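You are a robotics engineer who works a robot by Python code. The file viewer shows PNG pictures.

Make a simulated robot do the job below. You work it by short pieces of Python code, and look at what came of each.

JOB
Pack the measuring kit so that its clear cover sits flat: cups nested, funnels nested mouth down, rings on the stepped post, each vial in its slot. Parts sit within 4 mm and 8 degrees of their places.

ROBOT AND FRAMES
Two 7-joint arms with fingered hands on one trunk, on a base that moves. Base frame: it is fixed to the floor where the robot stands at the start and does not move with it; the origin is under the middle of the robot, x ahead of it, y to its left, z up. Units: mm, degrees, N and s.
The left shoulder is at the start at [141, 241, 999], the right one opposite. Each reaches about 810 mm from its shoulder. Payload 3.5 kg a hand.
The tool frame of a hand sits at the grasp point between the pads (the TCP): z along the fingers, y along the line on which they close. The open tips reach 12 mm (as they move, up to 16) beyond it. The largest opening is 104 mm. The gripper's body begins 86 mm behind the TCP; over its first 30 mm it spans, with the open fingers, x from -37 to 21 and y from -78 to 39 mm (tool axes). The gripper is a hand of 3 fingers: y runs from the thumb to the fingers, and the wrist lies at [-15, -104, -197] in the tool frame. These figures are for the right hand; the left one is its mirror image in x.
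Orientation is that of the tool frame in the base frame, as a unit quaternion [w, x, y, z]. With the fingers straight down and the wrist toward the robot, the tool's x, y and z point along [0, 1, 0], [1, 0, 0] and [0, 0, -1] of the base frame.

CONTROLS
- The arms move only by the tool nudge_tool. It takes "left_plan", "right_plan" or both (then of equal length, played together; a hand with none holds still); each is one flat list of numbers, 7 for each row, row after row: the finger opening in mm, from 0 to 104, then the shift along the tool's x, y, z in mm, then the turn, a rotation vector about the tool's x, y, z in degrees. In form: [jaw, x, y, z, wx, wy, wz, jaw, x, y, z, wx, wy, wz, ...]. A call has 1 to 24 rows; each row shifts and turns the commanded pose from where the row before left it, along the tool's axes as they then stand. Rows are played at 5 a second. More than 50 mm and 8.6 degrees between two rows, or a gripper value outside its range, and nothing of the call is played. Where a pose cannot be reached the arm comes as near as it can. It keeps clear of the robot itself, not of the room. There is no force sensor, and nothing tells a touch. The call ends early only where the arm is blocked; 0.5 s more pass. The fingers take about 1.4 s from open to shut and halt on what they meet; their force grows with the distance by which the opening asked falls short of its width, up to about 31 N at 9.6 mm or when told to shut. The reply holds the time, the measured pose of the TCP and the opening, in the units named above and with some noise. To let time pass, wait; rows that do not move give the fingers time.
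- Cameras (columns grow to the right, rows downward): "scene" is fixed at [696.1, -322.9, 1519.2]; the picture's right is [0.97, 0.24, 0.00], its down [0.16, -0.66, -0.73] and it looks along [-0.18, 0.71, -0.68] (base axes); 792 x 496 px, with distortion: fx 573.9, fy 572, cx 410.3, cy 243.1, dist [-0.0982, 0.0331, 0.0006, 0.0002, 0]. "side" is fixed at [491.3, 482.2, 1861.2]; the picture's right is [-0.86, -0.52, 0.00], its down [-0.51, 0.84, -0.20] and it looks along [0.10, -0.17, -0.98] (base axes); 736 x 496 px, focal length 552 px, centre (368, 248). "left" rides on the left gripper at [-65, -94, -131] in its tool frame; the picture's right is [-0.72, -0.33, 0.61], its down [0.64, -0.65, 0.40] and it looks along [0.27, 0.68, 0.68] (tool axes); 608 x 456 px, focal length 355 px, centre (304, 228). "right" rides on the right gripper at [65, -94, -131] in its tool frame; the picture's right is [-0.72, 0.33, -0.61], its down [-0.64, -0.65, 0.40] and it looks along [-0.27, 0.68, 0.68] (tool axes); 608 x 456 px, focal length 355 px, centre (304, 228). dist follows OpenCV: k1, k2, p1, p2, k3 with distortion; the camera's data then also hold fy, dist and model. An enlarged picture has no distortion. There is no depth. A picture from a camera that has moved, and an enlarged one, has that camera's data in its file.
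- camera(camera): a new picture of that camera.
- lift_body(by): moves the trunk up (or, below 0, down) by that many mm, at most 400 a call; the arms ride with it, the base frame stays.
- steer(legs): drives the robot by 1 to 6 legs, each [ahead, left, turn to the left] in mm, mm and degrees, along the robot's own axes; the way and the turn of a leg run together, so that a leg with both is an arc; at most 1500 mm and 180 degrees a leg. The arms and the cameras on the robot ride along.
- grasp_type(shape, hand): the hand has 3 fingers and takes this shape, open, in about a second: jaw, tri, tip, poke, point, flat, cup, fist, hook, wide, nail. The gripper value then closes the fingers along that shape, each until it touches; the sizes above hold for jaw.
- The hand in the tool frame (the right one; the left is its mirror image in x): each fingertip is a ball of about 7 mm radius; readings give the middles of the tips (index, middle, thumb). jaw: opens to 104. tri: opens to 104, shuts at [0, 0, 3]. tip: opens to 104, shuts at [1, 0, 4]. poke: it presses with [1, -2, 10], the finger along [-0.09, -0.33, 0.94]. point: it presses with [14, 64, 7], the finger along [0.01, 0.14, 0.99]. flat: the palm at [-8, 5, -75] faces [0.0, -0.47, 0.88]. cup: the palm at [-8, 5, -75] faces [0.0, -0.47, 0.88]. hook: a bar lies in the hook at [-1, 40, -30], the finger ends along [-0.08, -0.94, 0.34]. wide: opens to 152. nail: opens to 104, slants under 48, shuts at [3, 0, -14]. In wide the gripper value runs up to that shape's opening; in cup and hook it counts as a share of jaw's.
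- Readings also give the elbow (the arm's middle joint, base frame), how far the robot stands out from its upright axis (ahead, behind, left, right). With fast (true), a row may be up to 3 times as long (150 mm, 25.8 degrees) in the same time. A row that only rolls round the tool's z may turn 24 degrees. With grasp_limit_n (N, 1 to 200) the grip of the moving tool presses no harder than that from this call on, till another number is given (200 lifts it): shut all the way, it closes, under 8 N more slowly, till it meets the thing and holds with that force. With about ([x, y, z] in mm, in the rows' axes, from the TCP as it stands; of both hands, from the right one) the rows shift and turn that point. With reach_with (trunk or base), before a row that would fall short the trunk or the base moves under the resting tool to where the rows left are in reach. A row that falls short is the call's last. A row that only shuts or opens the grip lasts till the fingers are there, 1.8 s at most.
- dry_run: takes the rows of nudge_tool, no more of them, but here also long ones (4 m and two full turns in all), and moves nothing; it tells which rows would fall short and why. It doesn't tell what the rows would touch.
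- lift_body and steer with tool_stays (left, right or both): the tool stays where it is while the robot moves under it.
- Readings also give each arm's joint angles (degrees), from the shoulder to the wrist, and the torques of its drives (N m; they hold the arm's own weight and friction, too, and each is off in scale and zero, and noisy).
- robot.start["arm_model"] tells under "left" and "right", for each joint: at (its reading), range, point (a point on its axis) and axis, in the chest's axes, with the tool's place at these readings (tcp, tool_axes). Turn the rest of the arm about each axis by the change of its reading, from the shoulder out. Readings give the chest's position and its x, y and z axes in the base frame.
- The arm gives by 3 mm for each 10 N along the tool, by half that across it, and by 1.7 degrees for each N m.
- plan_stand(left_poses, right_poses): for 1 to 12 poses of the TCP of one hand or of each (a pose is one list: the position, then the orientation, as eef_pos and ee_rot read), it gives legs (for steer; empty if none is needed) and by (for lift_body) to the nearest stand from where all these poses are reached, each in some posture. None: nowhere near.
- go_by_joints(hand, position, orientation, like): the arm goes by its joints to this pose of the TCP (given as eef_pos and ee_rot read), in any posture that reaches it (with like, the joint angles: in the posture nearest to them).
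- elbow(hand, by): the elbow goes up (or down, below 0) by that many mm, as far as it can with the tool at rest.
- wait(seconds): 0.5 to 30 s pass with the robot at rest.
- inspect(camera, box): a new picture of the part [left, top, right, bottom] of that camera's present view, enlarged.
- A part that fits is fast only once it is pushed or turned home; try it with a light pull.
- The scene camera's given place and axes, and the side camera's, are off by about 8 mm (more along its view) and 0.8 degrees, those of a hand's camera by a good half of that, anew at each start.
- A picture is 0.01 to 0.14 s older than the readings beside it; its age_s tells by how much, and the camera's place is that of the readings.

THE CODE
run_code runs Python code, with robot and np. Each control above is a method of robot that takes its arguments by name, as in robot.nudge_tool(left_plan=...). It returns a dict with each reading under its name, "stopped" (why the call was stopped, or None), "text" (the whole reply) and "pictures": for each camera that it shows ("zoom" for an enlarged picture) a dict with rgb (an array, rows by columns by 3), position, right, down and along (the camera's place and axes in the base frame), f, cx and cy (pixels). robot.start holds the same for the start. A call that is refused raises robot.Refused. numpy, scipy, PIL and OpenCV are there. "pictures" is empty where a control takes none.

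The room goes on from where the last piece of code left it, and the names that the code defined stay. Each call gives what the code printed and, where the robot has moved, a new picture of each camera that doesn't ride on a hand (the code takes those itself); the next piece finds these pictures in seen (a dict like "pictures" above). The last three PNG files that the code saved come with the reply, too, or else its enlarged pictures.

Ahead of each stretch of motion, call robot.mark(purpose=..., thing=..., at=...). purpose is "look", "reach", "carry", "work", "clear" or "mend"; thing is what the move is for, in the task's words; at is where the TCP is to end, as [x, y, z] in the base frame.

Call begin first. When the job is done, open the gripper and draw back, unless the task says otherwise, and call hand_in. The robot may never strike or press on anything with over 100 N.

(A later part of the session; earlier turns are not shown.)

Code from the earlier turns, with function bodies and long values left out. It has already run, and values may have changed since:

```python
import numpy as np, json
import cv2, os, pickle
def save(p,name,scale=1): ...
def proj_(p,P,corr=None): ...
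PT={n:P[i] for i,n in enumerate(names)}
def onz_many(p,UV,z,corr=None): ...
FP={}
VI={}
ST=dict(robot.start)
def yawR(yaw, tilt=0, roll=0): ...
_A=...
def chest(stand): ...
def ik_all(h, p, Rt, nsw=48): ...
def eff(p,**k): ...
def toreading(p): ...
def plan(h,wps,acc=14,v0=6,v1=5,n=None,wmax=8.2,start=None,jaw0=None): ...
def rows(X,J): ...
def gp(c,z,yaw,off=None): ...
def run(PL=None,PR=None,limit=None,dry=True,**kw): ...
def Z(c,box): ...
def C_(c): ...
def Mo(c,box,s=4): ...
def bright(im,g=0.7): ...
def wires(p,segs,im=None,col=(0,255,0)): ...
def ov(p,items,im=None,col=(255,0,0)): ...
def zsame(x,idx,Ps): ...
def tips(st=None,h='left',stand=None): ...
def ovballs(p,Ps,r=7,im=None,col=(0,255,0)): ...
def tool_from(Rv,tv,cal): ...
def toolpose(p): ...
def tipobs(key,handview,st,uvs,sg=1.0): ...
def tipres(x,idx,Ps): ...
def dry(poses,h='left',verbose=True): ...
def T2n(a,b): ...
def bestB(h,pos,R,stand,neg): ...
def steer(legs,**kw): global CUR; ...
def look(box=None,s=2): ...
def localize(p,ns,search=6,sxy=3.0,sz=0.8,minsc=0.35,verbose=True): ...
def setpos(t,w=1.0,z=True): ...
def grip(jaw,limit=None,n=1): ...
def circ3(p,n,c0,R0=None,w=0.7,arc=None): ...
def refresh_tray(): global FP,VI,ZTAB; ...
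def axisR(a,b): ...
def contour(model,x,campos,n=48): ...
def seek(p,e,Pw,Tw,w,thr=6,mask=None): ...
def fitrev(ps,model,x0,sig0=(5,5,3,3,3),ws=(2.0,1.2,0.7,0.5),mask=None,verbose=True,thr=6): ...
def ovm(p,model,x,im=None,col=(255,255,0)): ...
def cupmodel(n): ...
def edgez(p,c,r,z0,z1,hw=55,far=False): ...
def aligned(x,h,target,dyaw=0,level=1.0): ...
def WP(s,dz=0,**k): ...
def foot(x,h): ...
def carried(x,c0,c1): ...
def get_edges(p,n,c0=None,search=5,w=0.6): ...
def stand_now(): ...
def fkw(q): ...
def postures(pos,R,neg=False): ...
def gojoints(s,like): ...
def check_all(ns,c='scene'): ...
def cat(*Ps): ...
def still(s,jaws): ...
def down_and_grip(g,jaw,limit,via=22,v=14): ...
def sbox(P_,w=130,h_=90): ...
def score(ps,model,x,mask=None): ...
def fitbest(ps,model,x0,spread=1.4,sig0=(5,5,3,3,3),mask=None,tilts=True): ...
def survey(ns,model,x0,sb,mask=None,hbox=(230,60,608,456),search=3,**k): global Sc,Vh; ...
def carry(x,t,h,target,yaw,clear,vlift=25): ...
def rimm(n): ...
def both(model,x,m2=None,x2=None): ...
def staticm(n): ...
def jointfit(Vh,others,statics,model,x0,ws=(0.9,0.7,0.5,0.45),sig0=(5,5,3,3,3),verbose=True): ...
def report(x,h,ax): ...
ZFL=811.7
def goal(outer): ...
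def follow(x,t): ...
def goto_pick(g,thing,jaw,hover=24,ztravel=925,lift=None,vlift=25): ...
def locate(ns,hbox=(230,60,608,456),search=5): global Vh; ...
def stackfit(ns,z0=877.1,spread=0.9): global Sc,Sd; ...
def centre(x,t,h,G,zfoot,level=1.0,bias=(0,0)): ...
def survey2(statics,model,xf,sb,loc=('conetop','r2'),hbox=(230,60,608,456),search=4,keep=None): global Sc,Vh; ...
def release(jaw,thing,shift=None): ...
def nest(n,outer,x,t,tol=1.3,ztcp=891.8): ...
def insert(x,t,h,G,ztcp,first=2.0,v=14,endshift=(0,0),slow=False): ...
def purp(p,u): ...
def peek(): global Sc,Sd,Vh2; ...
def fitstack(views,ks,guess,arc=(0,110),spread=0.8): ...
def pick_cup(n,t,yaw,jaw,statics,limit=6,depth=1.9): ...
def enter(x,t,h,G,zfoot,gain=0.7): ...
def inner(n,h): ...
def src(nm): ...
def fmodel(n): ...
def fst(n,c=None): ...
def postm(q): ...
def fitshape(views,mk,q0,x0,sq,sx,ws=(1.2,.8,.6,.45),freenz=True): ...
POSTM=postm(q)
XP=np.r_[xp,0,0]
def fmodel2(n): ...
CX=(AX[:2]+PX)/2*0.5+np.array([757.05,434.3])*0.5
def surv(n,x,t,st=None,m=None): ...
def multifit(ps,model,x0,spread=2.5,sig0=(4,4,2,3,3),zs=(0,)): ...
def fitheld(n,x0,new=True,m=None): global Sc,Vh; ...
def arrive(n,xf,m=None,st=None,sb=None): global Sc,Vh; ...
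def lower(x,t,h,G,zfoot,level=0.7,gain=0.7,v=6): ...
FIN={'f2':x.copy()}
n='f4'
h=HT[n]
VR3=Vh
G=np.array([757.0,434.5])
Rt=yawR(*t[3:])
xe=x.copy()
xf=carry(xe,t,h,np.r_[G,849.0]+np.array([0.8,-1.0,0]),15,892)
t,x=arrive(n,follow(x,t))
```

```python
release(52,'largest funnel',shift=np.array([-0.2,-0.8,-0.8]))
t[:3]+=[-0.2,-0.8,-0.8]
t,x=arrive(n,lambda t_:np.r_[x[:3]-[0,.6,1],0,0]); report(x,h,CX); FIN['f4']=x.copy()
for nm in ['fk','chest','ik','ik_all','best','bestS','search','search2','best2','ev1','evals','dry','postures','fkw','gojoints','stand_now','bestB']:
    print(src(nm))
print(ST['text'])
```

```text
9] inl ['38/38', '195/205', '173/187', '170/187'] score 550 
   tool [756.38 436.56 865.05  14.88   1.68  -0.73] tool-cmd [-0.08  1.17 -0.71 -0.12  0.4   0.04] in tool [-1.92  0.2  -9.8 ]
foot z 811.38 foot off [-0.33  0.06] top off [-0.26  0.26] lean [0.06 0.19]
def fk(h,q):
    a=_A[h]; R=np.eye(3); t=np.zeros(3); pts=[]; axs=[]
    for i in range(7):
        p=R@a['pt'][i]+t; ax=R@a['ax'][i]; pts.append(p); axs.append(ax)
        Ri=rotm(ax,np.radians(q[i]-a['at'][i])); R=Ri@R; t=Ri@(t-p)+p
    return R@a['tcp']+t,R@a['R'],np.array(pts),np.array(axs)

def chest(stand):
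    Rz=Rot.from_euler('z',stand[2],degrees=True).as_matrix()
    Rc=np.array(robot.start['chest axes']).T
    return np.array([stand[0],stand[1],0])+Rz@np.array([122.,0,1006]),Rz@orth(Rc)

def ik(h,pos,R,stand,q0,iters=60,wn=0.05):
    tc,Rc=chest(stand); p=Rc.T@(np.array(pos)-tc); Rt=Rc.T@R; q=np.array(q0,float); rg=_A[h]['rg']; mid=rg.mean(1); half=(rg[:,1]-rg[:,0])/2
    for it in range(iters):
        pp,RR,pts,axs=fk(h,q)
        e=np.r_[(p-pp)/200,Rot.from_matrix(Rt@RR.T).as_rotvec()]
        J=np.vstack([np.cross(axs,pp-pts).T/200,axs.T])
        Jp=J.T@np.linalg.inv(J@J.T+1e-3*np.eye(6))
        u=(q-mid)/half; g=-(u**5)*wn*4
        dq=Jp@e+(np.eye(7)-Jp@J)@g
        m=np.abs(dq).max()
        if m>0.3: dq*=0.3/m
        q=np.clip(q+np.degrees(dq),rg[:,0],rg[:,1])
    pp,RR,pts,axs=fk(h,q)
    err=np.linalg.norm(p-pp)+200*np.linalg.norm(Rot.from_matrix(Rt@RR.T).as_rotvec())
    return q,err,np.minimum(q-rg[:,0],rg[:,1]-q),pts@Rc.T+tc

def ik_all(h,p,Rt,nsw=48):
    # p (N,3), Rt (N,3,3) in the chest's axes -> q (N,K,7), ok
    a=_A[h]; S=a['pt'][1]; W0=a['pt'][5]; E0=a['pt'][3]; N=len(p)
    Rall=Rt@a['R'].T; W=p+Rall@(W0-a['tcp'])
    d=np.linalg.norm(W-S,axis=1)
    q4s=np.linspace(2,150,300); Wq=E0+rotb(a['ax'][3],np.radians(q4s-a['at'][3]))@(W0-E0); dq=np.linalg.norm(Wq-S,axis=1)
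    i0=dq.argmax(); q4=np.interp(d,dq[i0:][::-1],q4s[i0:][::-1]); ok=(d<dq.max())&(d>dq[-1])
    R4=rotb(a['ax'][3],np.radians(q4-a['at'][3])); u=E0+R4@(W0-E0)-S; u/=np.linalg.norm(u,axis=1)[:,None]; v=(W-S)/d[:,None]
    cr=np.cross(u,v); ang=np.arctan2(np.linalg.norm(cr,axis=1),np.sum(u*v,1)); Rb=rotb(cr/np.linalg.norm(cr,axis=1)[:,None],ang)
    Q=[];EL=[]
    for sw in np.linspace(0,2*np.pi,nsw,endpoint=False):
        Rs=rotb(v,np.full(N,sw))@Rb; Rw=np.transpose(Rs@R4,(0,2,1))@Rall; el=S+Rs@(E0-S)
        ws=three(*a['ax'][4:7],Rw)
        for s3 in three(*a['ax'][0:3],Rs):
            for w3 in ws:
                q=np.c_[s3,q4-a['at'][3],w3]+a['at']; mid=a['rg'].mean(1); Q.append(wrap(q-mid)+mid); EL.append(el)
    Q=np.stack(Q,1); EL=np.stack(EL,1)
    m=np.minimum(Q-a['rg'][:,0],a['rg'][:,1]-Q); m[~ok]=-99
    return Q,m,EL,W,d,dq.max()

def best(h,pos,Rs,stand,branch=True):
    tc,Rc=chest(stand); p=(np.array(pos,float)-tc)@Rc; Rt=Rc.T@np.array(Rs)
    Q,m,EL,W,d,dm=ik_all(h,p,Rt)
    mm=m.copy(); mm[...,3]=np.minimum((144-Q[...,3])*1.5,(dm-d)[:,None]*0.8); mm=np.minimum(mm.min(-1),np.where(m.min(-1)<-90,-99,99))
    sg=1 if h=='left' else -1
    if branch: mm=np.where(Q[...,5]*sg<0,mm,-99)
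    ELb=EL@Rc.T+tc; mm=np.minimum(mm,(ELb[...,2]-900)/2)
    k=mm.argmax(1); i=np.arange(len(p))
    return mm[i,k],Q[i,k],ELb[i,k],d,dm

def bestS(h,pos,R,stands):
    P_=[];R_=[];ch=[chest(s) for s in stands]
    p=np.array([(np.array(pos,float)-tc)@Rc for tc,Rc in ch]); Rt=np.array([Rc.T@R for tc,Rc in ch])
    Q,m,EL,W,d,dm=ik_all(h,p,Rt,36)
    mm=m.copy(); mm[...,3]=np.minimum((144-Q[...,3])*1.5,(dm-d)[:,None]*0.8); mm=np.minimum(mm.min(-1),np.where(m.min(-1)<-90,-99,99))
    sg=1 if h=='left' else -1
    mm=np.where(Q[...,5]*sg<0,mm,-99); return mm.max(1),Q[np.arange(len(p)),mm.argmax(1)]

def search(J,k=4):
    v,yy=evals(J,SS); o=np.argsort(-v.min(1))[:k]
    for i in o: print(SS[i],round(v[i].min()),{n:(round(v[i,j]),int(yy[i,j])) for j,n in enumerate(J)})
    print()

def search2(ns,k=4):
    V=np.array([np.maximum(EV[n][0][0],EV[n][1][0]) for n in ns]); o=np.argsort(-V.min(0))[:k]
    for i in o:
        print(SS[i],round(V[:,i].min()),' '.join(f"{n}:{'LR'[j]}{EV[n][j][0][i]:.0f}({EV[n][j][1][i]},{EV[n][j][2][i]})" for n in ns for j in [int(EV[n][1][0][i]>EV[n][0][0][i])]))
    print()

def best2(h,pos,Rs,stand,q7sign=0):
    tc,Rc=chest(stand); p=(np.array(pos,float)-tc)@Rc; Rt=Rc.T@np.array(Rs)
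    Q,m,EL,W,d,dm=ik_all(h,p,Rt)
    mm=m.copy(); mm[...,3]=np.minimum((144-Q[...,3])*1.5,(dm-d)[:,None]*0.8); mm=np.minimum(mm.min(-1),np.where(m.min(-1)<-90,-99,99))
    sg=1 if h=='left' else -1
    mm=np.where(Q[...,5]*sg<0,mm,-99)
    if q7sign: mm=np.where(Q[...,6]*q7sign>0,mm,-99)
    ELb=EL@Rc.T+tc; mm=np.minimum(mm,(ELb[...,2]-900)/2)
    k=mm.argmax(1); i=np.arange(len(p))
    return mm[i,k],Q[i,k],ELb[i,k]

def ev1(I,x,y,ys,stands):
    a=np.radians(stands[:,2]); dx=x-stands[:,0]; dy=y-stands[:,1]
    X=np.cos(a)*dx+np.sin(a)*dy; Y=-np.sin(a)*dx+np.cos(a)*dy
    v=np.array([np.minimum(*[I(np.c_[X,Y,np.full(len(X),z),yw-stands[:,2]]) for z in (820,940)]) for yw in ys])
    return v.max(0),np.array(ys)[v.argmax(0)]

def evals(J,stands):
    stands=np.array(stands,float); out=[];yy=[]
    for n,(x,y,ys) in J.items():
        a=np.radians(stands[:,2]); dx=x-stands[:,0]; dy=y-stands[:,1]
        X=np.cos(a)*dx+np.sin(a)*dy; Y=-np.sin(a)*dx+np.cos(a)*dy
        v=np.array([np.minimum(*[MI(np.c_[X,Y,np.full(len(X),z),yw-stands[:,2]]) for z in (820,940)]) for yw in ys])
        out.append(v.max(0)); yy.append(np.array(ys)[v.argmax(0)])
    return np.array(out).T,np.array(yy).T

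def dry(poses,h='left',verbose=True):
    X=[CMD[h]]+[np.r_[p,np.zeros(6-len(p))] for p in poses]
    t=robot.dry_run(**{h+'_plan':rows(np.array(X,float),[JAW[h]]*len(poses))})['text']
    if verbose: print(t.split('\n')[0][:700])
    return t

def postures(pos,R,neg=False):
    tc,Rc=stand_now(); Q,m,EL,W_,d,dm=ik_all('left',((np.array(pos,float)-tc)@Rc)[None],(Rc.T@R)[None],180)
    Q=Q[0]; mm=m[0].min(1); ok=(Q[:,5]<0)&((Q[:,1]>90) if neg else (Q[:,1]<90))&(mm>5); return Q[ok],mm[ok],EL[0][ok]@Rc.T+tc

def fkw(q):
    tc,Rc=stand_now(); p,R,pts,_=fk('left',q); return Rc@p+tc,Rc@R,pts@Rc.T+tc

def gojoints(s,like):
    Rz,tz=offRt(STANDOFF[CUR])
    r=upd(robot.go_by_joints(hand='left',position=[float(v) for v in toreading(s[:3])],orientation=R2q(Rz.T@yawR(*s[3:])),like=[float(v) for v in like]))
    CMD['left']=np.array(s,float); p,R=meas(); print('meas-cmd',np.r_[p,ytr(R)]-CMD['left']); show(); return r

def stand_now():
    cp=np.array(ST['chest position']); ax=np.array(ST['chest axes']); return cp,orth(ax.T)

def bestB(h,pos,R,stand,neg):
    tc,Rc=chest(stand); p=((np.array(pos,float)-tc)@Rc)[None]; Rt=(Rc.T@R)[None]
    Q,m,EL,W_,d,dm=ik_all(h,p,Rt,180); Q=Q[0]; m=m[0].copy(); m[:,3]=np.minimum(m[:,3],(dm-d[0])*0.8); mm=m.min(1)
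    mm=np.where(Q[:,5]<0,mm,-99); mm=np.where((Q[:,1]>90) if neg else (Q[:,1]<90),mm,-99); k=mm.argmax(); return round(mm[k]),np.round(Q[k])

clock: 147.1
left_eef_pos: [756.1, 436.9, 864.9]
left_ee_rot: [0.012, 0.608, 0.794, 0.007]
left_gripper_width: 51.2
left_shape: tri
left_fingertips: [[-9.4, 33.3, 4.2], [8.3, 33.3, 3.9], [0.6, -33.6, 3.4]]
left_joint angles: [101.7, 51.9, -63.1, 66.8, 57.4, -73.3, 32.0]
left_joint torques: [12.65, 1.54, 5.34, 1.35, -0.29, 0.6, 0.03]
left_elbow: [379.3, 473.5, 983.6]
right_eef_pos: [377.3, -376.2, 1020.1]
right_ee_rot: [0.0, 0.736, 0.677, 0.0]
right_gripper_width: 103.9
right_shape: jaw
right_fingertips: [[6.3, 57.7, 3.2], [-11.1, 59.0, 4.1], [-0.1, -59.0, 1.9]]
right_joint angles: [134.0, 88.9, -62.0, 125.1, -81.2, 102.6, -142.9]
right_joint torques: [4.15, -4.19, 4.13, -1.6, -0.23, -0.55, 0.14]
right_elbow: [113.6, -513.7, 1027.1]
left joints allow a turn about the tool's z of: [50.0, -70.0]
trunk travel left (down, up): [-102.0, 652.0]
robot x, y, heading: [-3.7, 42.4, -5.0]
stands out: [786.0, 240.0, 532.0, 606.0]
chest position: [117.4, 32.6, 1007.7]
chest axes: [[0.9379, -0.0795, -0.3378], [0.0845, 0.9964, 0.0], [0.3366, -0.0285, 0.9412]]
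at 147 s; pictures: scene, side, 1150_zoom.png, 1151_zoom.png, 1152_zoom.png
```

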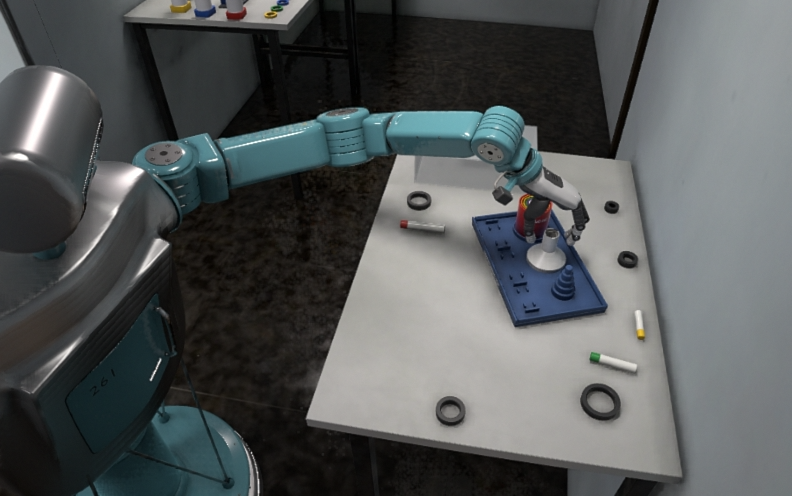

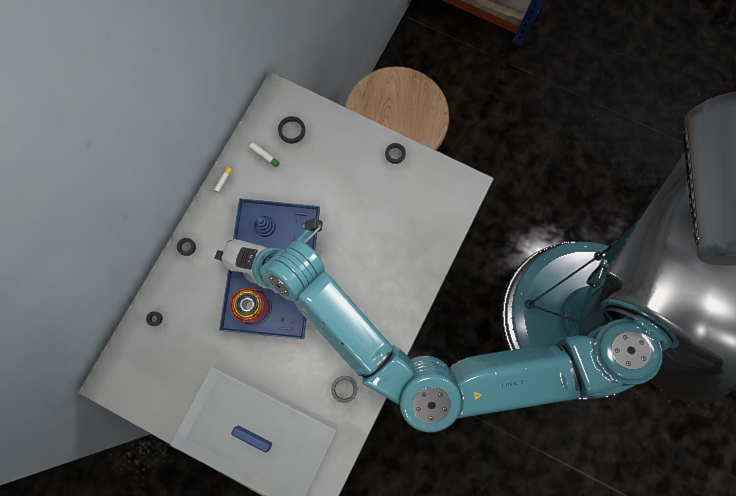

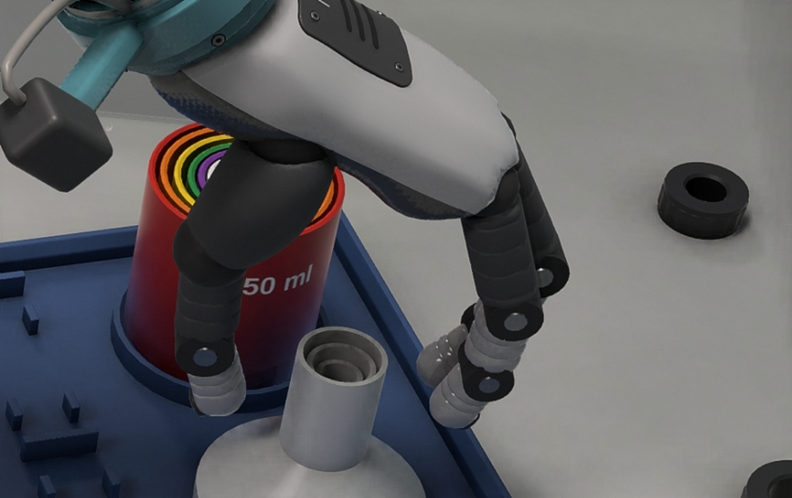

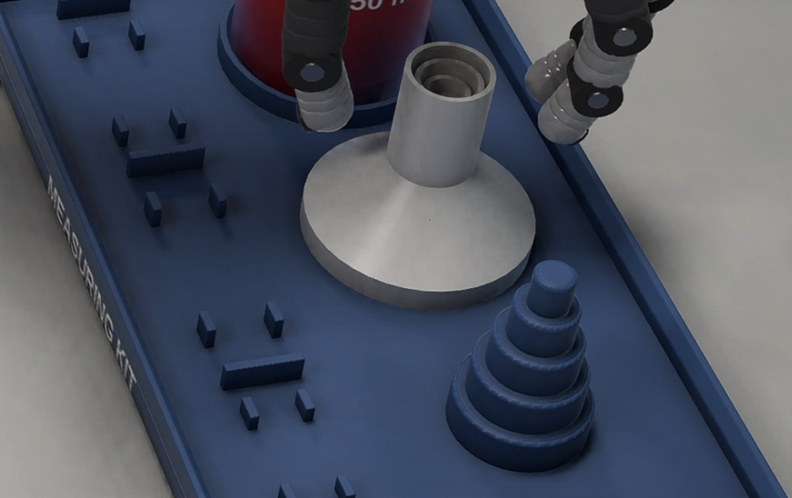

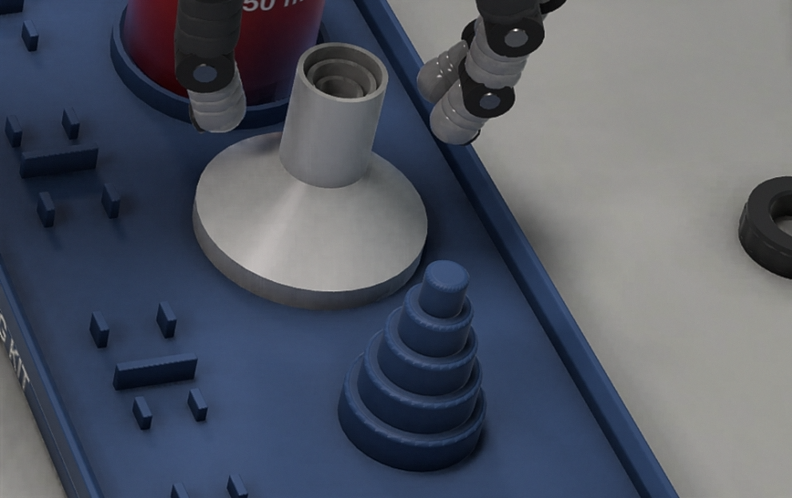

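```python
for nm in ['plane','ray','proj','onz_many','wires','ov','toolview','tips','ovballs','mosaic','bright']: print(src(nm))
Sf=Mo('scene',[500,160,610,270],6)
e=eff(Sf); Rt=yawR(*t[3:]); im=bright(Sf['rgb']).copy()
def drawline(im,e,A,B,col,th=1):
    u=proj_(e,np.array([A,B]))-0.5; cv2.line(im,tuple((u[0]*16).astype(int)),tuple((u[1]*16).astype(int)),col,th,cv2.LINE_AA,4)
im=cv2.resize(im,None,fx=2,fy=2,interpolation=cv2.INTER_CUBIC); e2=dict(e); 
for k in('f','cx','cy'): e2[k]=e[k]*2
if 'fy' in e2 and e2['fy']: e2['fy']=e['fy']*2
for y in range(20,81,10): drawline(im,e2,t[:3]+Rt@[-9,y,20],t[:3]+Rt@[-9,y,-100],(255,255,0))
for z in range(-100,21,10): drawline(im,e2,t[:3]+Rt@[-9,20,z],t[:3]+Rt@[-9,80,z],(255,255,0) if z else (255,0,0))
for y in range(-70,-19,10): drawline(im,e2,t[:3]+Rt@[0,y,20],t[:3]+Rt@[0,y,-60],(0,255,0))
for z in range(-60,21,10): drawline(im,e2,t[:3]+Rt@[0,-70,z],t[:3]+Rt@[0,-20,z],(0,255,0) if z else (255,0,0))
save(im,'a.png')
pd=C_('side'); ed=eff(pd)
print('shelf foot',onz_many(ed,np.array([[830/1.6,68/1.6]]),0))
```

```text
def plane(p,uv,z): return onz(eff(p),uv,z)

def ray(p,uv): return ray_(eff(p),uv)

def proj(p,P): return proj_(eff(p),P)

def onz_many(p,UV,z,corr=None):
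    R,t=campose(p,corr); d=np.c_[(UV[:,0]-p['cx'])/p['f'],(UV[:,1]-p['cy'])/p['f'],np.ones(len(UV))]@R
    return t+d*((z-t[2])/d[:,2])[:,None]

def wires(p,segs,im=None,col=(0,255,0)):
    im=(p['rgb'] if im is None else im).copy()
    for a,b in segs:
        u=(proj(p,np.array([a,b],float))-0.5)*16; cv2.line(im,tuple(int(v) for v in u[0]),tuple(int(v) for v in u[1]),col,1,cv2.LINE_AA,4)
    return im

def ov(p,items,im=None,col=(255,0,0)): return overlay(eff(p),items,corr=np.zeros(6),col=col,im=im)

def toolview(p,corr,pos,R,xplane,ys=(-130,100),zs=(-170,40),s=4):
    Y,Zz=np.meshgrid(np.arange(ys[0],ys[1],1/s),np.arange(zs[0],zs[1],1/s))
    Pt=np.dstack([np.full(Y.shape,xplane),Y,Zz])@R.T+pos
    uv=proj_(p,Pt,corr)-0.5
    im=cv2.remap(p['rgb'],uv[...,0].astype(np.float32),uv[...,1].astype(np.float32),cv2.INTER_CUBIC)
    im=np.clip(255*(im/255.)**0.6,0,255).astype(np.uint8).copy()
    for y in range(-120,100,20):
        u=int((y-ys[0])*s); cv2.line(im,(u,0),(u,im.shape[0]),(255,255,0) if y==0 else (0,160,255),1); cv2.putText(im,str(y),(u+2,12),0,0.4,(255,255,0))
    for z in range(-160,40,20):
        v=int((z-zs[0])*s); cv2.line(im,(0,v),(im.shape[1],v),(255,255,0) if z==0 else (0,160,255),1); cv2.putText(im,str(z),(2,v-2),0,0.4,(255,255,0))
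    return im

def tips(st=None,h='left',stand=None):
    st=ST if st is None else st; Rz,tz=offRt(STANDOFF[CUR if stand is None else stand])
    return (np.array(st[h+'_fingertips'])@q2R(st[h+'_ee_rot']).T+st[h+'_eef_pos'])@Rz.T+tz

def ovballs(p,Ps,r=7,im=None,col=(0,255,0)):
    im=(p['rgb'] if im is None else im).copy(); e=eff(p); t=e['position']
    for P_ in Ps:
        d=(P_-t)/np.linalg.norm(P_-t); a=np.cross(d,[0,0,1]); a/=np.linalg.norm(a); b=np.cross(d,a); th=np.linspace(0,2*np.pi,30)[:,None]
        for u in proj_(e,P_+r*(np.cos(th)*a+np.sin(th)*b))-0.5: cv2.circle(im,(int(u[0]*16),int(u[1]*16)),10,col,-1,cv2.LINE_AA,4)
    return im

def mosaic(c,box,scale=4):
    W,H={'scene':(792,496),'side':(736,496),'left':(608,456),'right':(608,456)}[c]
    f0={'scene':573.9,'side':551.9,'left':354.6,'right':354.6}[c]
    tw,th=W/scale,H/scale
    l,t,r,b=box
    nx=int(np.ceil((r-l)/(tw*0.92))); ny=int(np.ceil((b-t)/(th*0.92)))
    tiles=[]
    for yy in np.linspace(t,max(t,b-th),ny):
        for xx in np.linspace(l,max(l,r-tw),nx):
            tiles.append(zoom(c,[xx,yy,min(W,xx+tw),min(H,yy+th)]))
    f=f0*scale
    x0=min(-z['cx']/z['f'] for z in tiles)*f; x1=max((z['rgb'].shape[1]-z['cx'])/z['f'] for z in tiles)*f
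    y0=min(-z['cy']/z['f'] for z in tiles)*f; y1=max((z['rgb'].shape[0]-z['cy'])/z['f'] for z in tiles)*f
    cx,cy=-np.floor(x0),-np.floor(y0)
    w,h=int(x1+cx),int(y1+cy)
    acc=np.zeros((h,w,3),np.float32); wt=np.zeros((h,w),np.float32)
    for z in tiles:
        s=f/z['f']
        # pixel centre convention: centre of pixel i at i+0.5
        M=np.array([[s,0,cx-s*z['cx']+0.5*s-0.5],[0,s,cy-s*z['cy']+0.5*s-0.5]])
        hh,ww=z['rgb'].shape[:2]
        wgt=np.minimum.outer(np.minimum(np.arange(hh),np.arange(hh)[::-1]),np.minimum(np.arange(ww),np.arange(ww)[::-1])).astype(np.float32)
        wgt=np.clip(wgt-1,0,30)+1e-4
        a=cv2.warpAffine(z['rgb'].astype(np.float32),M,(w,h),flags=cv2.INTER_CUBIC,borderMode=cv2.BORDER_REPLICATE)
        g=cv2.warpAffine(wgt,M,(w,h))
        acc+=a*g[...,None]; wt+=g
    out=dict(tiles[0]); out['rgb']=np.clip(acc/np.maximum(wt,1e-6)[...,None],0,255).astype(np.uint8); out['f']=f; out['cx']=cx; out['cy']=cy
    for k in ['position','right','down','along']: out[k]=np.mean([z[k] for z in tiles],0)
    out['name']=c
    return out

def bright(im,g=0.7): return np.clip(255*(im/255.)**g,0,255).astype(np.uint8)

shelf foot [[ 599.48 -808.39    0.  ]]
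at 147 s; pictures: a.png
```

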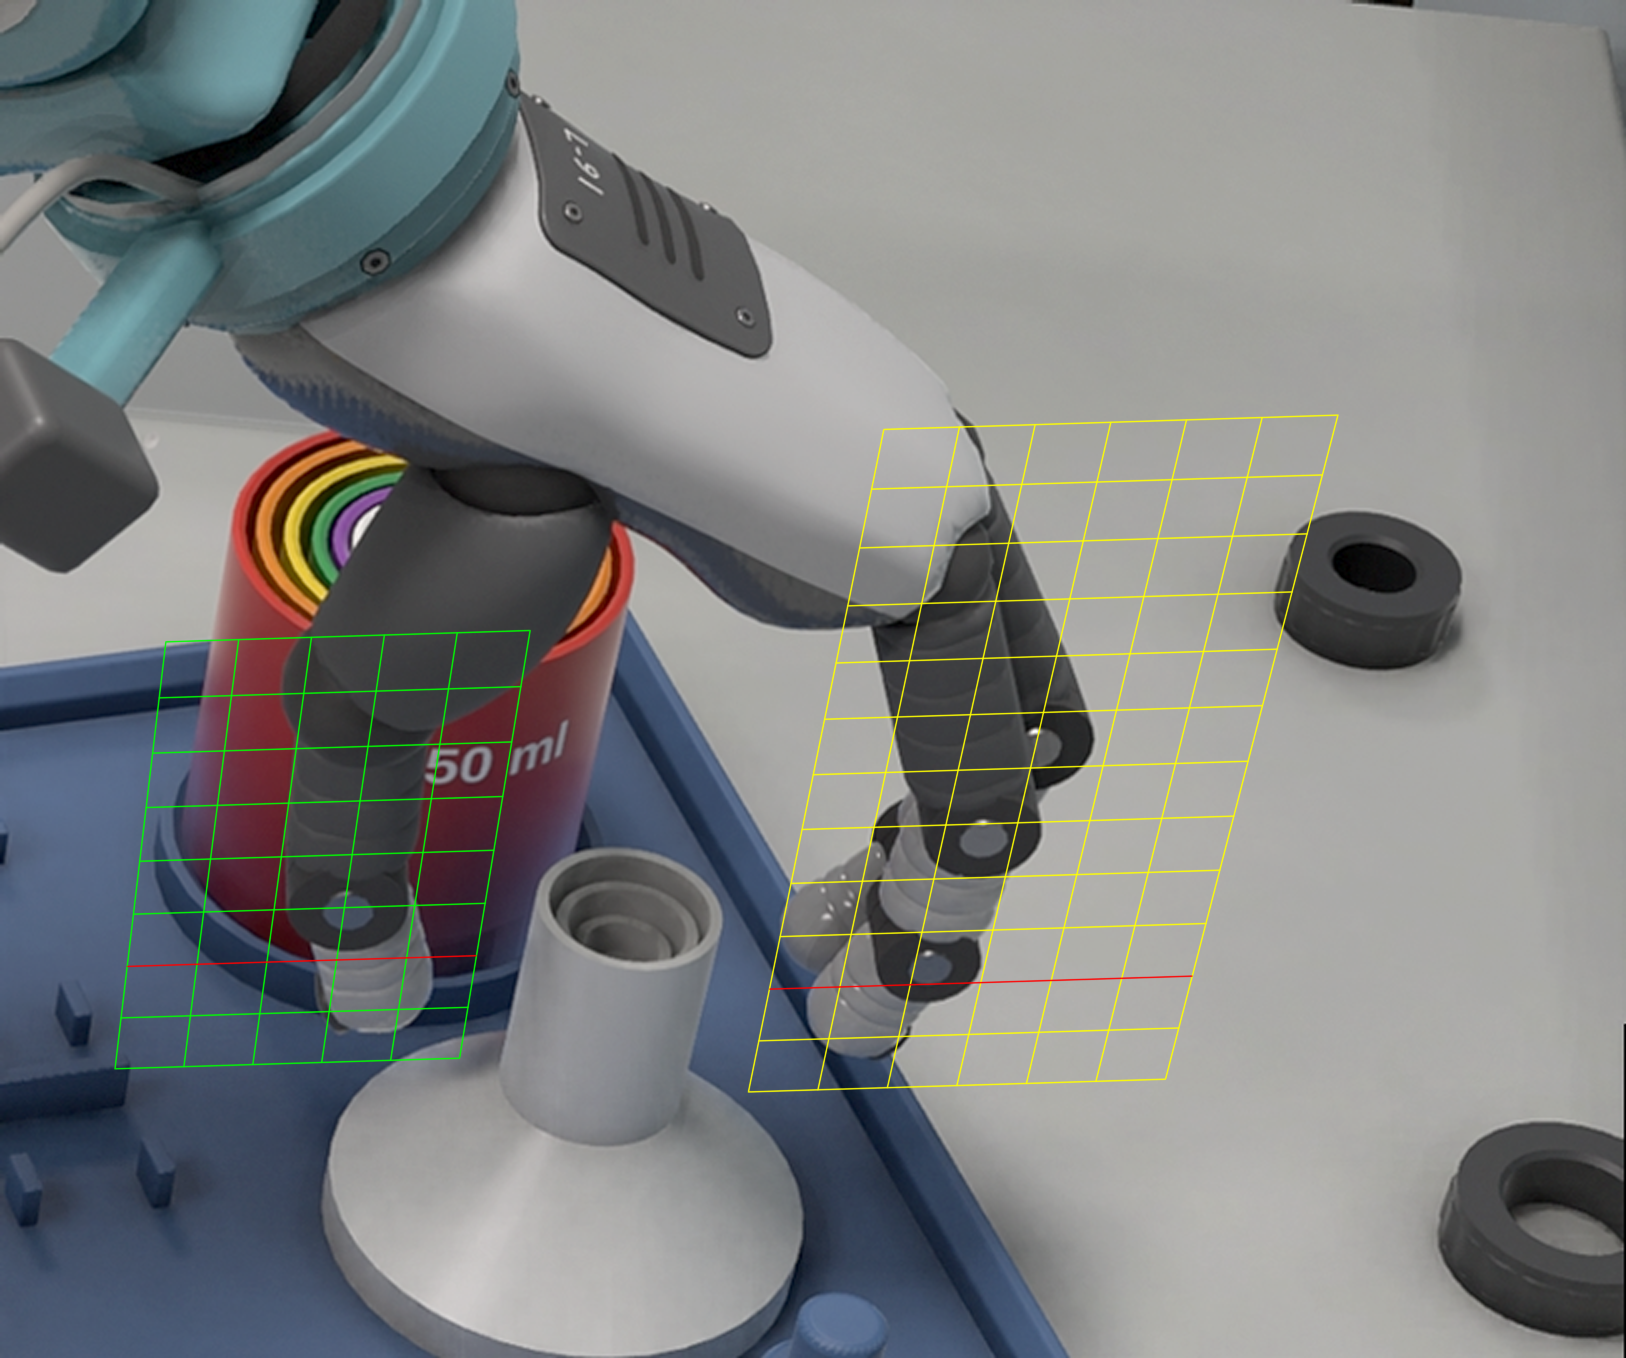

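```python
def margS(pos,R,stands):
    ch=[chest(s) for s in stands]
    p=np.array([(np.array(pos,float)-tc)@Rc for tc,Rc in ch]); Rt=np.array([Rc.T@R for tc,Rc in ch])
    Q,m,EL,W_,d,dm=ik_all('left',p,Rt,48)
    mm=m.copy(); mm[...,3]=np.minimum((144-Q[...,3])*1.5,(dm-d)[:,None]*0.8); mm=np.minimum(mm.min(-1),np.where(m.min(-1)<-90,-99,99))
    mm=np.where((Q[...,5]<0)&(Q[...,0]>15)&(Q[...,2]<0),mm,-99); k=mm.argmax(1); return mm.max(1),Q[np.arange(len(p)),k]
print(_A['left']['rg'])
SS2=np.array([(a,b,c) for a in range(60,241,20) for b in range(60,361,30) for c in (-25,-15,-5,5,15) if np.hypot(a-490,b-80)>305])
print(len(SS2))
JOBS={'r5':((857.6,162.9),[(y_,0) for y_ in(-40,-20,0,20)]),'post':((790.7,363),[(y_,0) for y_ in(0,15,30)]),'r4':((496.3,547.6),[(y_,0) for y_ in(-30,-10,10,30)]),'r3':((649.5,97.7),[(y_,0) for y_ in(-70,-50,-30,-10)]),
 'r2-':((903.3,475.6),[(-62,0)]),'r2+':((903.3,475.6),[(62,0)]),'r1':((875.7,622.8),[(y_,0) for y_ in(-45,10,25,40)]),
 'yel':((900,324),[(3,0)]),'grn-':((876,237),[(-97,0)]),'grn+':((876,237),[(83,0)]),'red-':((522,471),[(-85,0)]),'red+':((522,471),[(95,0)]),
 'A':((731,333),[(25,0)]),'B':((699,401),[(25,0)]),'C':((664,475),[(25,0)]),'Cflip':((664,475),[(-155,0)])}
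EVJ={}
for k,(p_,os_) in JOBS.items():
    V=np.array([np.minimum(margS([*p_,817],yawR(*o),SS2)[0],margS([*p_,900],yawR(*o),SS2)[0]) for o in os_]); EVJ[k]=(V.max(0),[os_[i][0] for i in V.argmax(0)])
for k,p_,y_ in(('cov-',(588,691),-84),('cov+',(588,691),96),('covP',(737,425),25)):
    EVJ[k]=(np.minimum(margS([*p_,892],yawR(y_),SS2)[0],margS([*p_,990],yawR(y_),SS2)[0]),[y_]*len(SS2))
def top(ks,n_=5):
    V=np.array([np.max([EVJ[a][0] for a in k.split('|')],0) for k in ks]); o=np.argsort(-V.min(0))[:n_]
    for i in o: print(SS2[i],round(V[:,i].min()),' '.join(f"{a}:{EVJ[a][0][i]:.0f}({EVJ[a][1][i]})" for k in ks for a in k.split('|')))
    print()
top(['r5','post','r4','r3','r2-|r2+','r1'])
top(['r5','post','r4','r3','r2-|r2+','r1','yel','A','grn-|grn+','C'])
top(['post','r2-|r2+','r1','yel','A','grn-|grn+','C'])
top(['yel','A','grn-|grn+','C','red-|red+','B'])
top(['red-|red+','B','cov-|cov+','covP'])
top(['r5','post','r4','r3'])
```

```text
[[ -66.  170.]
 [ -23.  147.]
 [-147.  147.]
 [   2.  144.]
 [-164.  164.]
 [-115.  115.]
 [-172.  172.]]
465
[180  90   5] 20 r5:40(-40) post:41(0) r4:20(-30) r3:42(-70) r2-:-99(-62) r2+:24(62) r1:30(40)
[180  60   5] 20 r5:45(-40) post:42(0) r4:24(-30) r3:38(-70) r2-:-99(-62) r2+:21(62) r1:20(40)
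[140  90  -5] 14 r5:51(-40) post:40(0) r4:14(-30) r3:38(-70) r2-:-99(-62) r2+:24(62) r1:23(40)
[140 120  -5] 13 r5:50(-40) post:40(0) r4:13(-30) r3:43(-70) r2-:-99(-62) r2+:26(62) r1:33(40)
[140  60  -5] 12 r5:51(-40) post:40(0) r4:15(-30) r3:35(-70) r2-:-99(-62) r2+:20(62) r1:12(40)

[160  60  -5] 11 r5:50(-40) post:40(0) r4:11(-30) r3:28(-70) r2-:-99(-62) r2+:30(62) r1:25(40) yel:45(3) A:24(25) grn-:-99(-97) grn+:15(83) C:18(25)
[160  90  -5] 10 r5:49(-40) post:40(0) r4:10(-30) r3:32(-70) r2-:-99(-62) r2+:28(62) r1:37(40) yel:44(3) A:24(25) grn-:-99(-97) grn+:13(83) C:13(25)
[180  60  -5] 8 r5:48(-40) post:39(0) r4:8(-30) r3:22(-70) r2-:-99(-62) r2+:29(62) r1:39(40) yel:44(3) A:18(25) grn-:8(-97) grn+:14(83) C:12(25)
[180  90  -5] 6 r5:48(-40) post:38(0) r4:6(-30) r3:25(-70) r2-:-99(-62) r2+:28(62) r1:44(25) yel:43(3) A:18(25) grn-:9(-97) grn+:13(83) C:7(25)
[120  60 -15] 5 r5:48(-40) post:36(0) r4:5(-30) r3:27(-70) r2-:-99(-62) r2+:27(62) r1:10(40) yel:43(3) A:20(25) grn-:-99(-97) grn+:13(83) C:25(25)

[160  60  -5] 15 post:40(0) r2-:-99(-62) r2+:30(62) r1:25(40) yel:45(3) A:24(25) grn-:-99(-97) grn+:15(83) C:18(25)
[140  60 -15] 14 post:35(0) r2-:-99(-62) r2+:29(62) r1:23(40) yel:42(3) A:16(25) grn-:2(-97) grn+:14(83) C:20(25)
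[120  90 -15] 14 post:36(0) r2-:-99(-62) r2+:29(62) r1:23(40) yel:42(3) A:19(25) grn-:-99(-97) grn+:14(83) C:19(25)
[160  60 -15] 14 post:35(0) r2-:-99(-62) r2+:24(62) r1:36(40) yel:42(3) A:14(25) grn-:18(-97) grn+:13(83) C:14(25)
[160  90  -5] 13 post:40(0) r2-:-99(-62) r2+:28(62) r1:37(40) yel:44(3) A:24(25) grn-:-99(-97) grn+:13(83) C:13(25)

[160  60  -5] 15 yel:45(3) A:24(25) grn-:-99(-97) grn+:15(83) C:18(25) red-:24(-85) red+:-8(95) B:18(25)
[ 80  90 -25] 14 yel:41(3) A:31(25) grn-:-99(-97) grn+:14(83) C:26(25) red-:16(-85) red+:1(95) B:27(25)
[140  60 -15] 14 yel:42(3) A:16(25) grn-:2(-97) grn+:14(83) C:20(25) red-:20(-85) red+:-8(95) B:16(25)
[120  90 -15] 14 yel:42(3) A:19(25) grn-:-99(-97) grn+:14(83) C:19(25) red-:22(-85) red+:-7(95) B:19(25)
[120  60 -15] 13 yel:43(3) A:20(25) grn-:-99(-97) grn+:13(83) C:25(25) red-:21(-85) red+:-3(95) B:23(25)

[100 360   5] 25 red-:26(-85) red+:5(95) B:26(25) cov-:25(-84) cov+:3(96) covP:25(25)
[ 80 360   5] 24 red-:33(-85) red+:6(95) B:26(25) cov-:24(-84) cov+:5(96) covP:24(25)
[100  60  -5] 23 red-:26(-85) red+:-4(95) B:26(25) cov-:-99(-84) cov+:23(96) covP:24(25)
[ 80 330   5] 22 red-:32(-85) red+:7(95) B:30(25) cov-:22(-84) cov+:5(96) covP:27(25)
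[120 300  15] 22 red-:34(-85) red+:7(95) B:24(25) cov-:22(-84) cov+:8(96) covP:22(25)

[140  60   5] 32 r5:37(-20) post:44(0) r4:32(-30) r3:51(-70)
[120  60   5] 31 r5:31(-20) post:44(0) r4:36(-30) r3:49(-70)
[160  60   5] 28 r5:41(-40) post:44(0) r4:28(-30) r3:46(-70)
[80 60 -5] 27 r5:40(0) post:45(0) r4:27(-30) r3:49(-70)
[120  90   5] 26 r5:26(-20) post:44(0) r4:30(-30) r3:45(-70)
at 147 s; pictures: none, as the robot has not moved
```

```python
SS2=np.array([(a,b,c) for a in range(90,191,10) for b in range(0,121,20) for c in (-15,-10,-5,0,5,10) if np.hypot(a-490,b-80)>305]); print(len(SS2))
JOBS={'r5':((857.6,162.9),[(y_,0) for y_ in(-30,-10,10)]),'post':((790.7,363),[(y_,0) for y_ in(15,30)]),'r4':((496.3,547.6),[(y_,0) for y_ in(-30,-10,10,30)]),'r3':((649.5,97.7),[(y_,0) for y_ in(-50,-30,-10)]),
 'r2+':((903.3,475.6),[(66,0)]),'r1':((875.7,622.8),[(y_,0) for y_ in(25,40)]),
 'yel':((895,324),[(3,0)]),'grn+':((876,237),[(83,0)]),'red-':((522,471),[(-85,0)]),
 'A':((731,333),[(25,10)]),'B':((699,401),[(25,15)]),'C':((664,475),[(25,22)])}
EVJ={}
for k,(p_,os_) in JOBS.items():
    V=np.array([np.minimum(margS([*p_,817],yawR(*o),SS2)[0],margS([*p_,900],yawR(*o),SS2)[0]) for o in os_]); EVJ[k]=(V.max(0),[os_[i][0] for i in V.argmax(0)])
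for k,p_,y_ in(('cov+',(588,691),96),('covM',(660,560),60),('covP',(737,425),25)):
    EVJ[k]=(np.minimum(margS([*p_,892],yawR(y_),SS2)[0],margS([*p_,985],yawR(y_),SS2)[0]),[y_]*len(SS2))
top(list(EVJ),8); top(list(JOBS),8)
top(['r5','post','r4','r3','r2+','r1','yel','A','grn+','C'])
```

```text
432
[150  20 -10] 6 r5:48(-30) post:31(15) r4:9(-30) r3:11(-50) r2+:28(66) r1:7(40) yel:44(3) grn+:15(83) red-:22(-85) A:13(25) B:6(25) C:7(25) cov+:24(96) covM:28(60) covP:21(25)
[130  40 -15] 6 r5:47(-30) post:29(15) r4:6(-30) r3:12(-50) r2+:27(66) r1:7(40) yel:43(3) grn+:14(83) red-:20(-85) A:14(25) B:6(25) C:6(25) cov+:23(96) covM:26(60) covP:33(25)
[160  20  -5] 5 r5:49(-30) post:33(15) r4:14(-30) r3:15(-50) r2+:24(66) r1:8(40) yel:45(3) grn+:15(83) red-:22(-85) A:16(25) B:7(25) C:5(25) cov+:25(96) covM:28(60) covP:17(25)
[170   0  -5] 5 r5:49(-30) post:33(15) r4:14(-30) r3:10(-50) r2+:27(66) r1:5(40) yel:45(3) grn+:17(83) red-:21(-85) A:14(25) B:7(25) C:8(25) cov+:25(96) covM:29(60) covP:17(25)
[170  20   0] 5 r5:48(-30) post:35(15) r4:20(-30) r3:19(-50) r2+:19(66) r1:7(40) yel:47(3) grn+:16(83) red-:22(-85) A:19(25) B:8(25) C:5(25) cov+:24(96) covM:21(60) covP:20(25)
[120  60 -10] 5 r5:48(-30) post:33(15) r4:11(-30) r3:24(-50) r2+:13(66) r1:5(40) yel:44(3) grn+:8(83) red-:24(-85) A:22(25) B:10(25) C:5(25) cov+:22(96) covM:27(60) covP:15(25)
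[100  80 -15] 5 r5:47(-30) post:32(15) r4:7(-30) r3:25(-50) r2+:12(66) r1:5(40) yel:43(3) grn+:5(83) red-:25(-85) A:20(25) B:11(25) C:5(25) cov+:20(96) covM:25(60) covP:15(25)
[180   0   0] 5 r5:48(-30) post:35(15) r4:19(-30) r3:14(-50) r2+:22(66) r1:5(40) yel:47(3) grn+:16(83) red-:22(-85) A:16(25) B:8(25) C:7(25) cov+:25(96) covM:28(60) covP:20(25)

[150  20 -10] 6 r5:48(-30) post:31(15) r4:9(-30) r3:11(-50) r2+:28(66) r1:7(40) yel:44(3) grn+:15(83) red-:22(-85) A:13(25) B:6(25) C:7(25)
[130  40 -15] 6 r5:47(-30) post:29(15) r4:6(-30) r3:12(-50) r2+:27(66) r1:7(40) yel:43(3) grn+:14(83) red-:20(-85) A:14(25) B:6(25) C:6(25)
[160  20  -5] 5 r5:49(-30) post:33(15) r4:14(-30) r3:15(-50) r2+:24(66) r1:8(40) yel:45(3) grn+:15(83) red-:22(-85) A:16(25) B:7(25) C:5(25)
[170   0  -5] 5 r5:49(-30) post:33(15) r4:14(-30) r3:10(-50) r2+:27(66) r1:5(40) yel:45(3) grn+:17(83) red-:21(-85) A:14(25) B:7(25) C:8(25)
[170  20   0] 5 r5:48(-30) post:35(15) r4:20(-30) r3:19(-50) r2+:19(66) r1:7(40) yel:47(3) grn+:16(83) red-:22(-85) A:19(25) B:8(25) C:5(25)
[120  60 -10] 5 r5:48(-30) post:33(15) r4:11(-30) r3:24(-50) r2+:13(66) r1:5(40) yel:44(3) grn+:8(83) red-:24(-85) A:22(25) B:10(25) C:5(25)
[100  80 -15] 5 r5:47(-30) post:32(15) r4:7(-30) r3:25(-50) r2+:12(66) r1:5(40) yel:43(3) grn+:5(83) red-:25(-85) A:20(25) B:11(25) C:5(25)
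[180   0   0] 5 r5:48(-30) post:35(15) r4:19(-30) r3:14(-50) r2+:22(66) r1:5(40) yel:47(3) grn+:16(83) red-:22(-85) A:16(25) B:8(25) C:7(25)

[150  20 -10] 7 r5:48(-30) post:31(15) r4:9(-30) r3:11(-50) r2+:28(66) r1:7(40) yel:44(3) A:13(25) grn+:15(83) C:7(25)
[130  40 -15] 6 r5:47(-30) post:29(15) r4:6(-30) r3:12(-50) r2+:27(66) r1:7(40) yel:43(3) A:14(25) grn+:14(83) C:6(25)
[180   0  -5] 5 r5:48(-30) post:33(15) r4:12(-30) r3:7(-50) r2+:30(66) r1:12(40) yel:45(3) A:10(25) grn+:15(83) C:5(25)
[160  20  -5] 5 r5:49(-30) post:33(15) r4:14(-30) r3:15(-50) r2+:24(66) r1:8(40) yel:45(3) A:16(25) grn+:15(83) C:5(25)
[170   0  -5] 5 r5:49(-30) post:33(15) r4:14(-30) r3:10(-50) r2+:27(66) r1:5(40) yel:45(3) A:14(25) grn+:17(83) C:8(25)
at 147 s; pictures: none, as the robot has not moved
```

```python
ua=np.array([np.cos(np.radians(115.1)),np.sin(np.radians(115.1))]); uc=np.array([np.cos(np.radians(25.1)),np.sin(np.radians(25.1))])
def tf(p): d=np.array(p[:2])-CX; return np.round([d@ua,d@uc]+list(p[2:]),1)
for k,v in FP.items(): print(k,np.round(v,1),tf(v))
print(VI)
for st in [(160,60,-5),(120,60,-5),(80,60,-5),(140,60,5)]:
    print(st)
    for k,p_,o in [('B',(699,401,824),(25,15)),('B',(699,401,824),(25,0)),('C',(664,475,824),(25,22)),('C',(664,475,860),(25,22)),('C',(664,475,824),(25,0)),('grn',(876,237,815),(83,0)),('grn',(876,237,900),(83,0)),('r4',(496,548,816),(-30,0)),('r1',(876,623,816),(40,0)),('r2',(903,476,816),(66,0))]:
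        m_,q_=margS(p_,yawR(*o),[st]); print('  ',k,p_,o,np.round(m_),np.round(q_[0]))
```

```text
barA [743.3 305.5 820.6] [-111.   -67.1  820.6]
A1o [745.1 321.4 817. ] [-97.4 -58.8 817. ]
A1i [730.1 314.4 817.3] [-97.4 -75.4 817.3]
A2o [731.1 351.1 817.7] [-64.6 -58.9 817.7]
A2i [716.  344.1 817.7] [-64.5 -75.5 817.7]
barB [718.2 359.6 819.4] [-51.4 -66.9 819.4]
B1o [718.8 382.  819.1] [-31.4 -56.9 819.1]
B1i [700.  373.2 819.9] [-31.4 -77.7 819.9]
B2o [697.3 427.7 819.6] [ 19.1 -57.  819.6]
B2i [678.6 419.  819.7] [ 19.2 -77.6 819.7]
barC [680.  440.9 820.1] [ 38.4 -67.1 820.1]
C1o [681.2 459.8 818.2] [ 55.  -57.9 818.2]
C1i [664.4 452.  818.4] [ 55.1 -76.5 818.4]
C2o [663.3 497.6 818.6] [ 96.9 -58.2 818.6]
C2i [646.4 489.8 818.6] [ 96.9 -76.7 818.6]
barD [648.  508.6 820.4] [113.3 -67.4 820.4]
post [790.8 362.8 870.5] [-79.3   0.1 870.5]
cone [756.9 434.2 825.9] [ -0.3  -0.2 825.9]
flFR [856.2 344.5 814.3] [-123.7   51.6  814.3]
flFL [752.2 568.8 811.5] [123.6  52.6 811.5]
topFR [864.6 341.3 819.9] [-130.1   57.9  819.9]
topFL [754.4 576.1 820.1] [129.3  57.7 820.1]
topNL [609.7 507.9 820.6] [ 128.9 -102.3  820.6]
topNR [720.  273.6 819.6] [-130.1 -101.8  819.6]
{'yellow': (array([920.2 , 296.82, 808.24]), array([917.25, 349.97, 806.35])), 'green': (array([841.49, 241.1 , 807.41]), array([909.76, 232.25, 809.31])), 'red': (array([479.56, 466.78, 809.59]), array([563.14, 474.29, 808.65]))}
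(160, 60, -5)
   B (699, 401, 824) (25, 15) [2.] [  31.   66.   -4.  142.   28. -100.   68.]
   B (699, 401, 824) (25, 0) [18.] [ 62.  79. -34. 132.  54. -93.  74.]
   C (664, 475, 824) (25, 22) [-3.] [ 168.  123. -140.  146.   25.  -82.   56.]
   C (664, 475, 860) (25, 22) [-4.] [ 169.  118. -134.  147.   33.  -86.   57.]
   C (664, 475, 824) (25, 0) [18.] [122. 100. -96. 132.  60. -79.  64.]
   grn (876, 237, 815) (83, 0) [19.] [ 126.    8. -128.   51.   95.  -95.  123.]
   grn (876, 237, 900) (83, 0) [15.] [ 135.    5. -132.   45.  102. -100.  115.]
   r4 (496, 548, 816) (-30, 0) [11.] [119. 136. -89. 120. 112. -72. -43.]
   r1 (876, 623, 816) (40, 0) [32.] [ 82.  50. -22.  54.  29. -79.  27.]
   r2 (903, 476, 816) (66, 0) [33.] [ 123.   42. -114.   58.   69.  -80.   90.]
(120, 60, -5)
   B (699, 401, 824) (25, 15) [15.] [ 43.  64. -15. 134.  27. -97.  66.]
   B (699, 401, 824) (25, 0) [32.] [ 128.   77. -106.  123.   58.  -81.   78.]
   C (664, 475, 824) (25, 22) [8.] [ 139.  102. -123.  139.   26.  -72.   78.]
   C (664, 475, 860) (25, 22) [7.] [ 152.  103. -126.  139.   33.  -78.   71.]
   C (664, 475, 824) (25, 0) [30.] [ 49.  96. -28. 124.  61. -72.  67.]
   grn (876, 237, 815) (83, 0) [-99.] [ 107.   -7.  -38.   11.    0. -102.   96.]
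   grn (876, 237, 900) (83, 0) [-99.] [ 116.   -6.  -45.   11.    9. -108.   92.]
   r4 (496, 548, 816) (-30, 0) [19.] [117. 128. -90. 117. 111. -68. -39.]
   r1 (876, 623, 816) (40, 0) [4.] [ 98.  41. -30.  26.  26. -67.  21.]
   r2 (903, 476, 816) (66, 0) [7.] [ 99.  24. -37.  31.   9. -87.  63.]
(80, 60, -5)
   B (699, 401, 824) (25, 15) [29.] [ 91.  74. -71. 125.  35. -84.  81.]
   B (699, 401, 824) (25, 0) [35.] [119.  72. -96. 113.  58. -80.  75.]
   C (664, 475, 824) (25, 22) [19.] [ 83.  93. -71. 131.  27. -69.  85.]
   C (664, 475, 860) (25, 22) [19.] [ 134.   93. -113.  131.   34.  -73.   77.]
   C (664, 475, 824) (25, 0) [38.] [ 92.  85. -66. 115.  59. -77.  62.]
   grn (876, 237, 815) (83, 0) [-99.] [ 107.   -6.  -37.   11.    0. -101.   95.]
   grn (876, 237, 900) (83, 0) [-99.] [ 115.   -5.  -45.   11.    8. -107.   91.]
   r4 (496, 548, 816) (-30, 0) [26.] [115. 121. -90. 113. 110. -65. -36.]
   r1 (876, 623, 816) (40, 0) [-99.] [106.  35. -32.  11.  23. -61.  18.]
   r2 (903, 476, 816) (66, 0) [-99.] [107.  17. -34.  11.   3. -78.  62.]
(140, 60, 5)
   B (699, 401, 824) (25, 15) [21.] [ 86.  61. -65. 130.  32. -93.  79.]
   B (699, 401, 824) (25, 0) [37.] [ 129.   60. -108.  119.   60.  -78.   83.]
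   C (664, 475, 824) (25, 22) [11.] [ 35.  63. -11. 137.  21. -86.  61.]
   C (664, 475, 860) (25, 22) [10.] [ 44.  66. -14. 137.  28. -90.  62.]
   C (664, 475, 824) (25, 0) [33.] [102.  76. -76. 122.  57. -81.  67.]
   grn (876, 237, 815) (83, 0) [-99.] [ 107.  -18.  -40.   11.    2. -103.   97.]
   grn (876, 237, 900) (83, 0) [-99.] [ 116.  -17.  -47.   11.   12. -109.   94.]
   r4 (496, 548, 816) (-30, 0) [32.] [108. 115. -86. 120. 112. -60. -35.]
   r1 (876, 623, 816) (40, 0) [-99.] [106.  24. -33.  11.  23. -61.  20.]
   r2 (903, 476, 816) (66, 0) [-99.] [107.   5. -36.  11.   4. -79.  64.]
at 147 s; pictures: none, as the robot has not moved
```

```python
for st in [(160,60,-5),(150,60,-5),(150,50,-7),(155,70,-3)]:
    print(st,end=' ')
    for k,p_,o in [('A',(731,333,824),(25,15)),('grn',(876,237,815),(83,0)),('grnU',(876,237,870),(83,0)),('r4',(496,548,816),(-30,0)),('r4U',(496,548,880),(-30,0)),('r3',(650,98,816),(-55,0)),('r1',(876,623,816),(35,0)),('r1U',(876,623,890),(35,0)),('r2',(903,476,816),(68,0)),('r2U',(903,476,890),(68,0)),('r5',(858,163,816),(-15,0))]:
        m_,q_=margS(p_,yawR(*o),[st]); print(k,np.round(m_[0]),end=' ')
    print()
S3=Mo('scene',sbox(PT['r3'],60,50),6)
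def ringm(q):
    ri,ro,hh,c1,c2=q
    return [('c',0,ro,(180,85)),('c',-hh,ro,(0,80)),('c',-c1,ri,(0,60)),('c',-hh+c2,ri,(180,45))]
q3,x3,nz=fitshape([VR3,S3],ringm,[14,20.9,10.6,0.3,0.3],PT['r3'],[.3,.3,.3,.5,.5],[.5,.5,.1])
V2=dict(VR3); V2['nz']=nz
save(ovm(V2,ringm(q3),x3)[330:630,800:1136],'a.png',3); save(ovm(S3,ringm(q3),x3),'b.png',2)
```

```text
(160, 60, -5) A 10.0 grn 19.0 grnU 16.0 r4 11.0 r4U 17.0 r3 21.0 r1 31.0 r1U 26.0 r2 33.0 r2U 28.0 r5 50.0 
(150, 60, -5) A 14.0 grn 19.0 grnU 16.0 r4 13.0 r4U 19.0 r3 24.0 r1 25.0 r1U 19.0 r2 28.0 r2U 23.0 r5 52.0 
(150, 50, -7) A 11.0 grn 18.0 grnU 15.0 r4 11.0 r4U 17.0 r3 20.0 r1 23.0 r1U 18.0 r2 32.0 r2U 26.0 r5 52.0 
(155, 70, -3) A 15.0 grn 14.0 grnU 11.0 r4 15.0 r4U 20.0 r3 27.0 r1 29.0 r1U 23.0 r2 28.0 r2U 22.0 r5 51.0 
shape [13.9  20.83 10.77  0.33  0.31] x [649.5   97.74 812.44] nz [ 0.08  1.29 -0.34 -0.01  0.02  0.01] ['70/71', '69/71']
at 147 s; pictures: a.png, b.png
```

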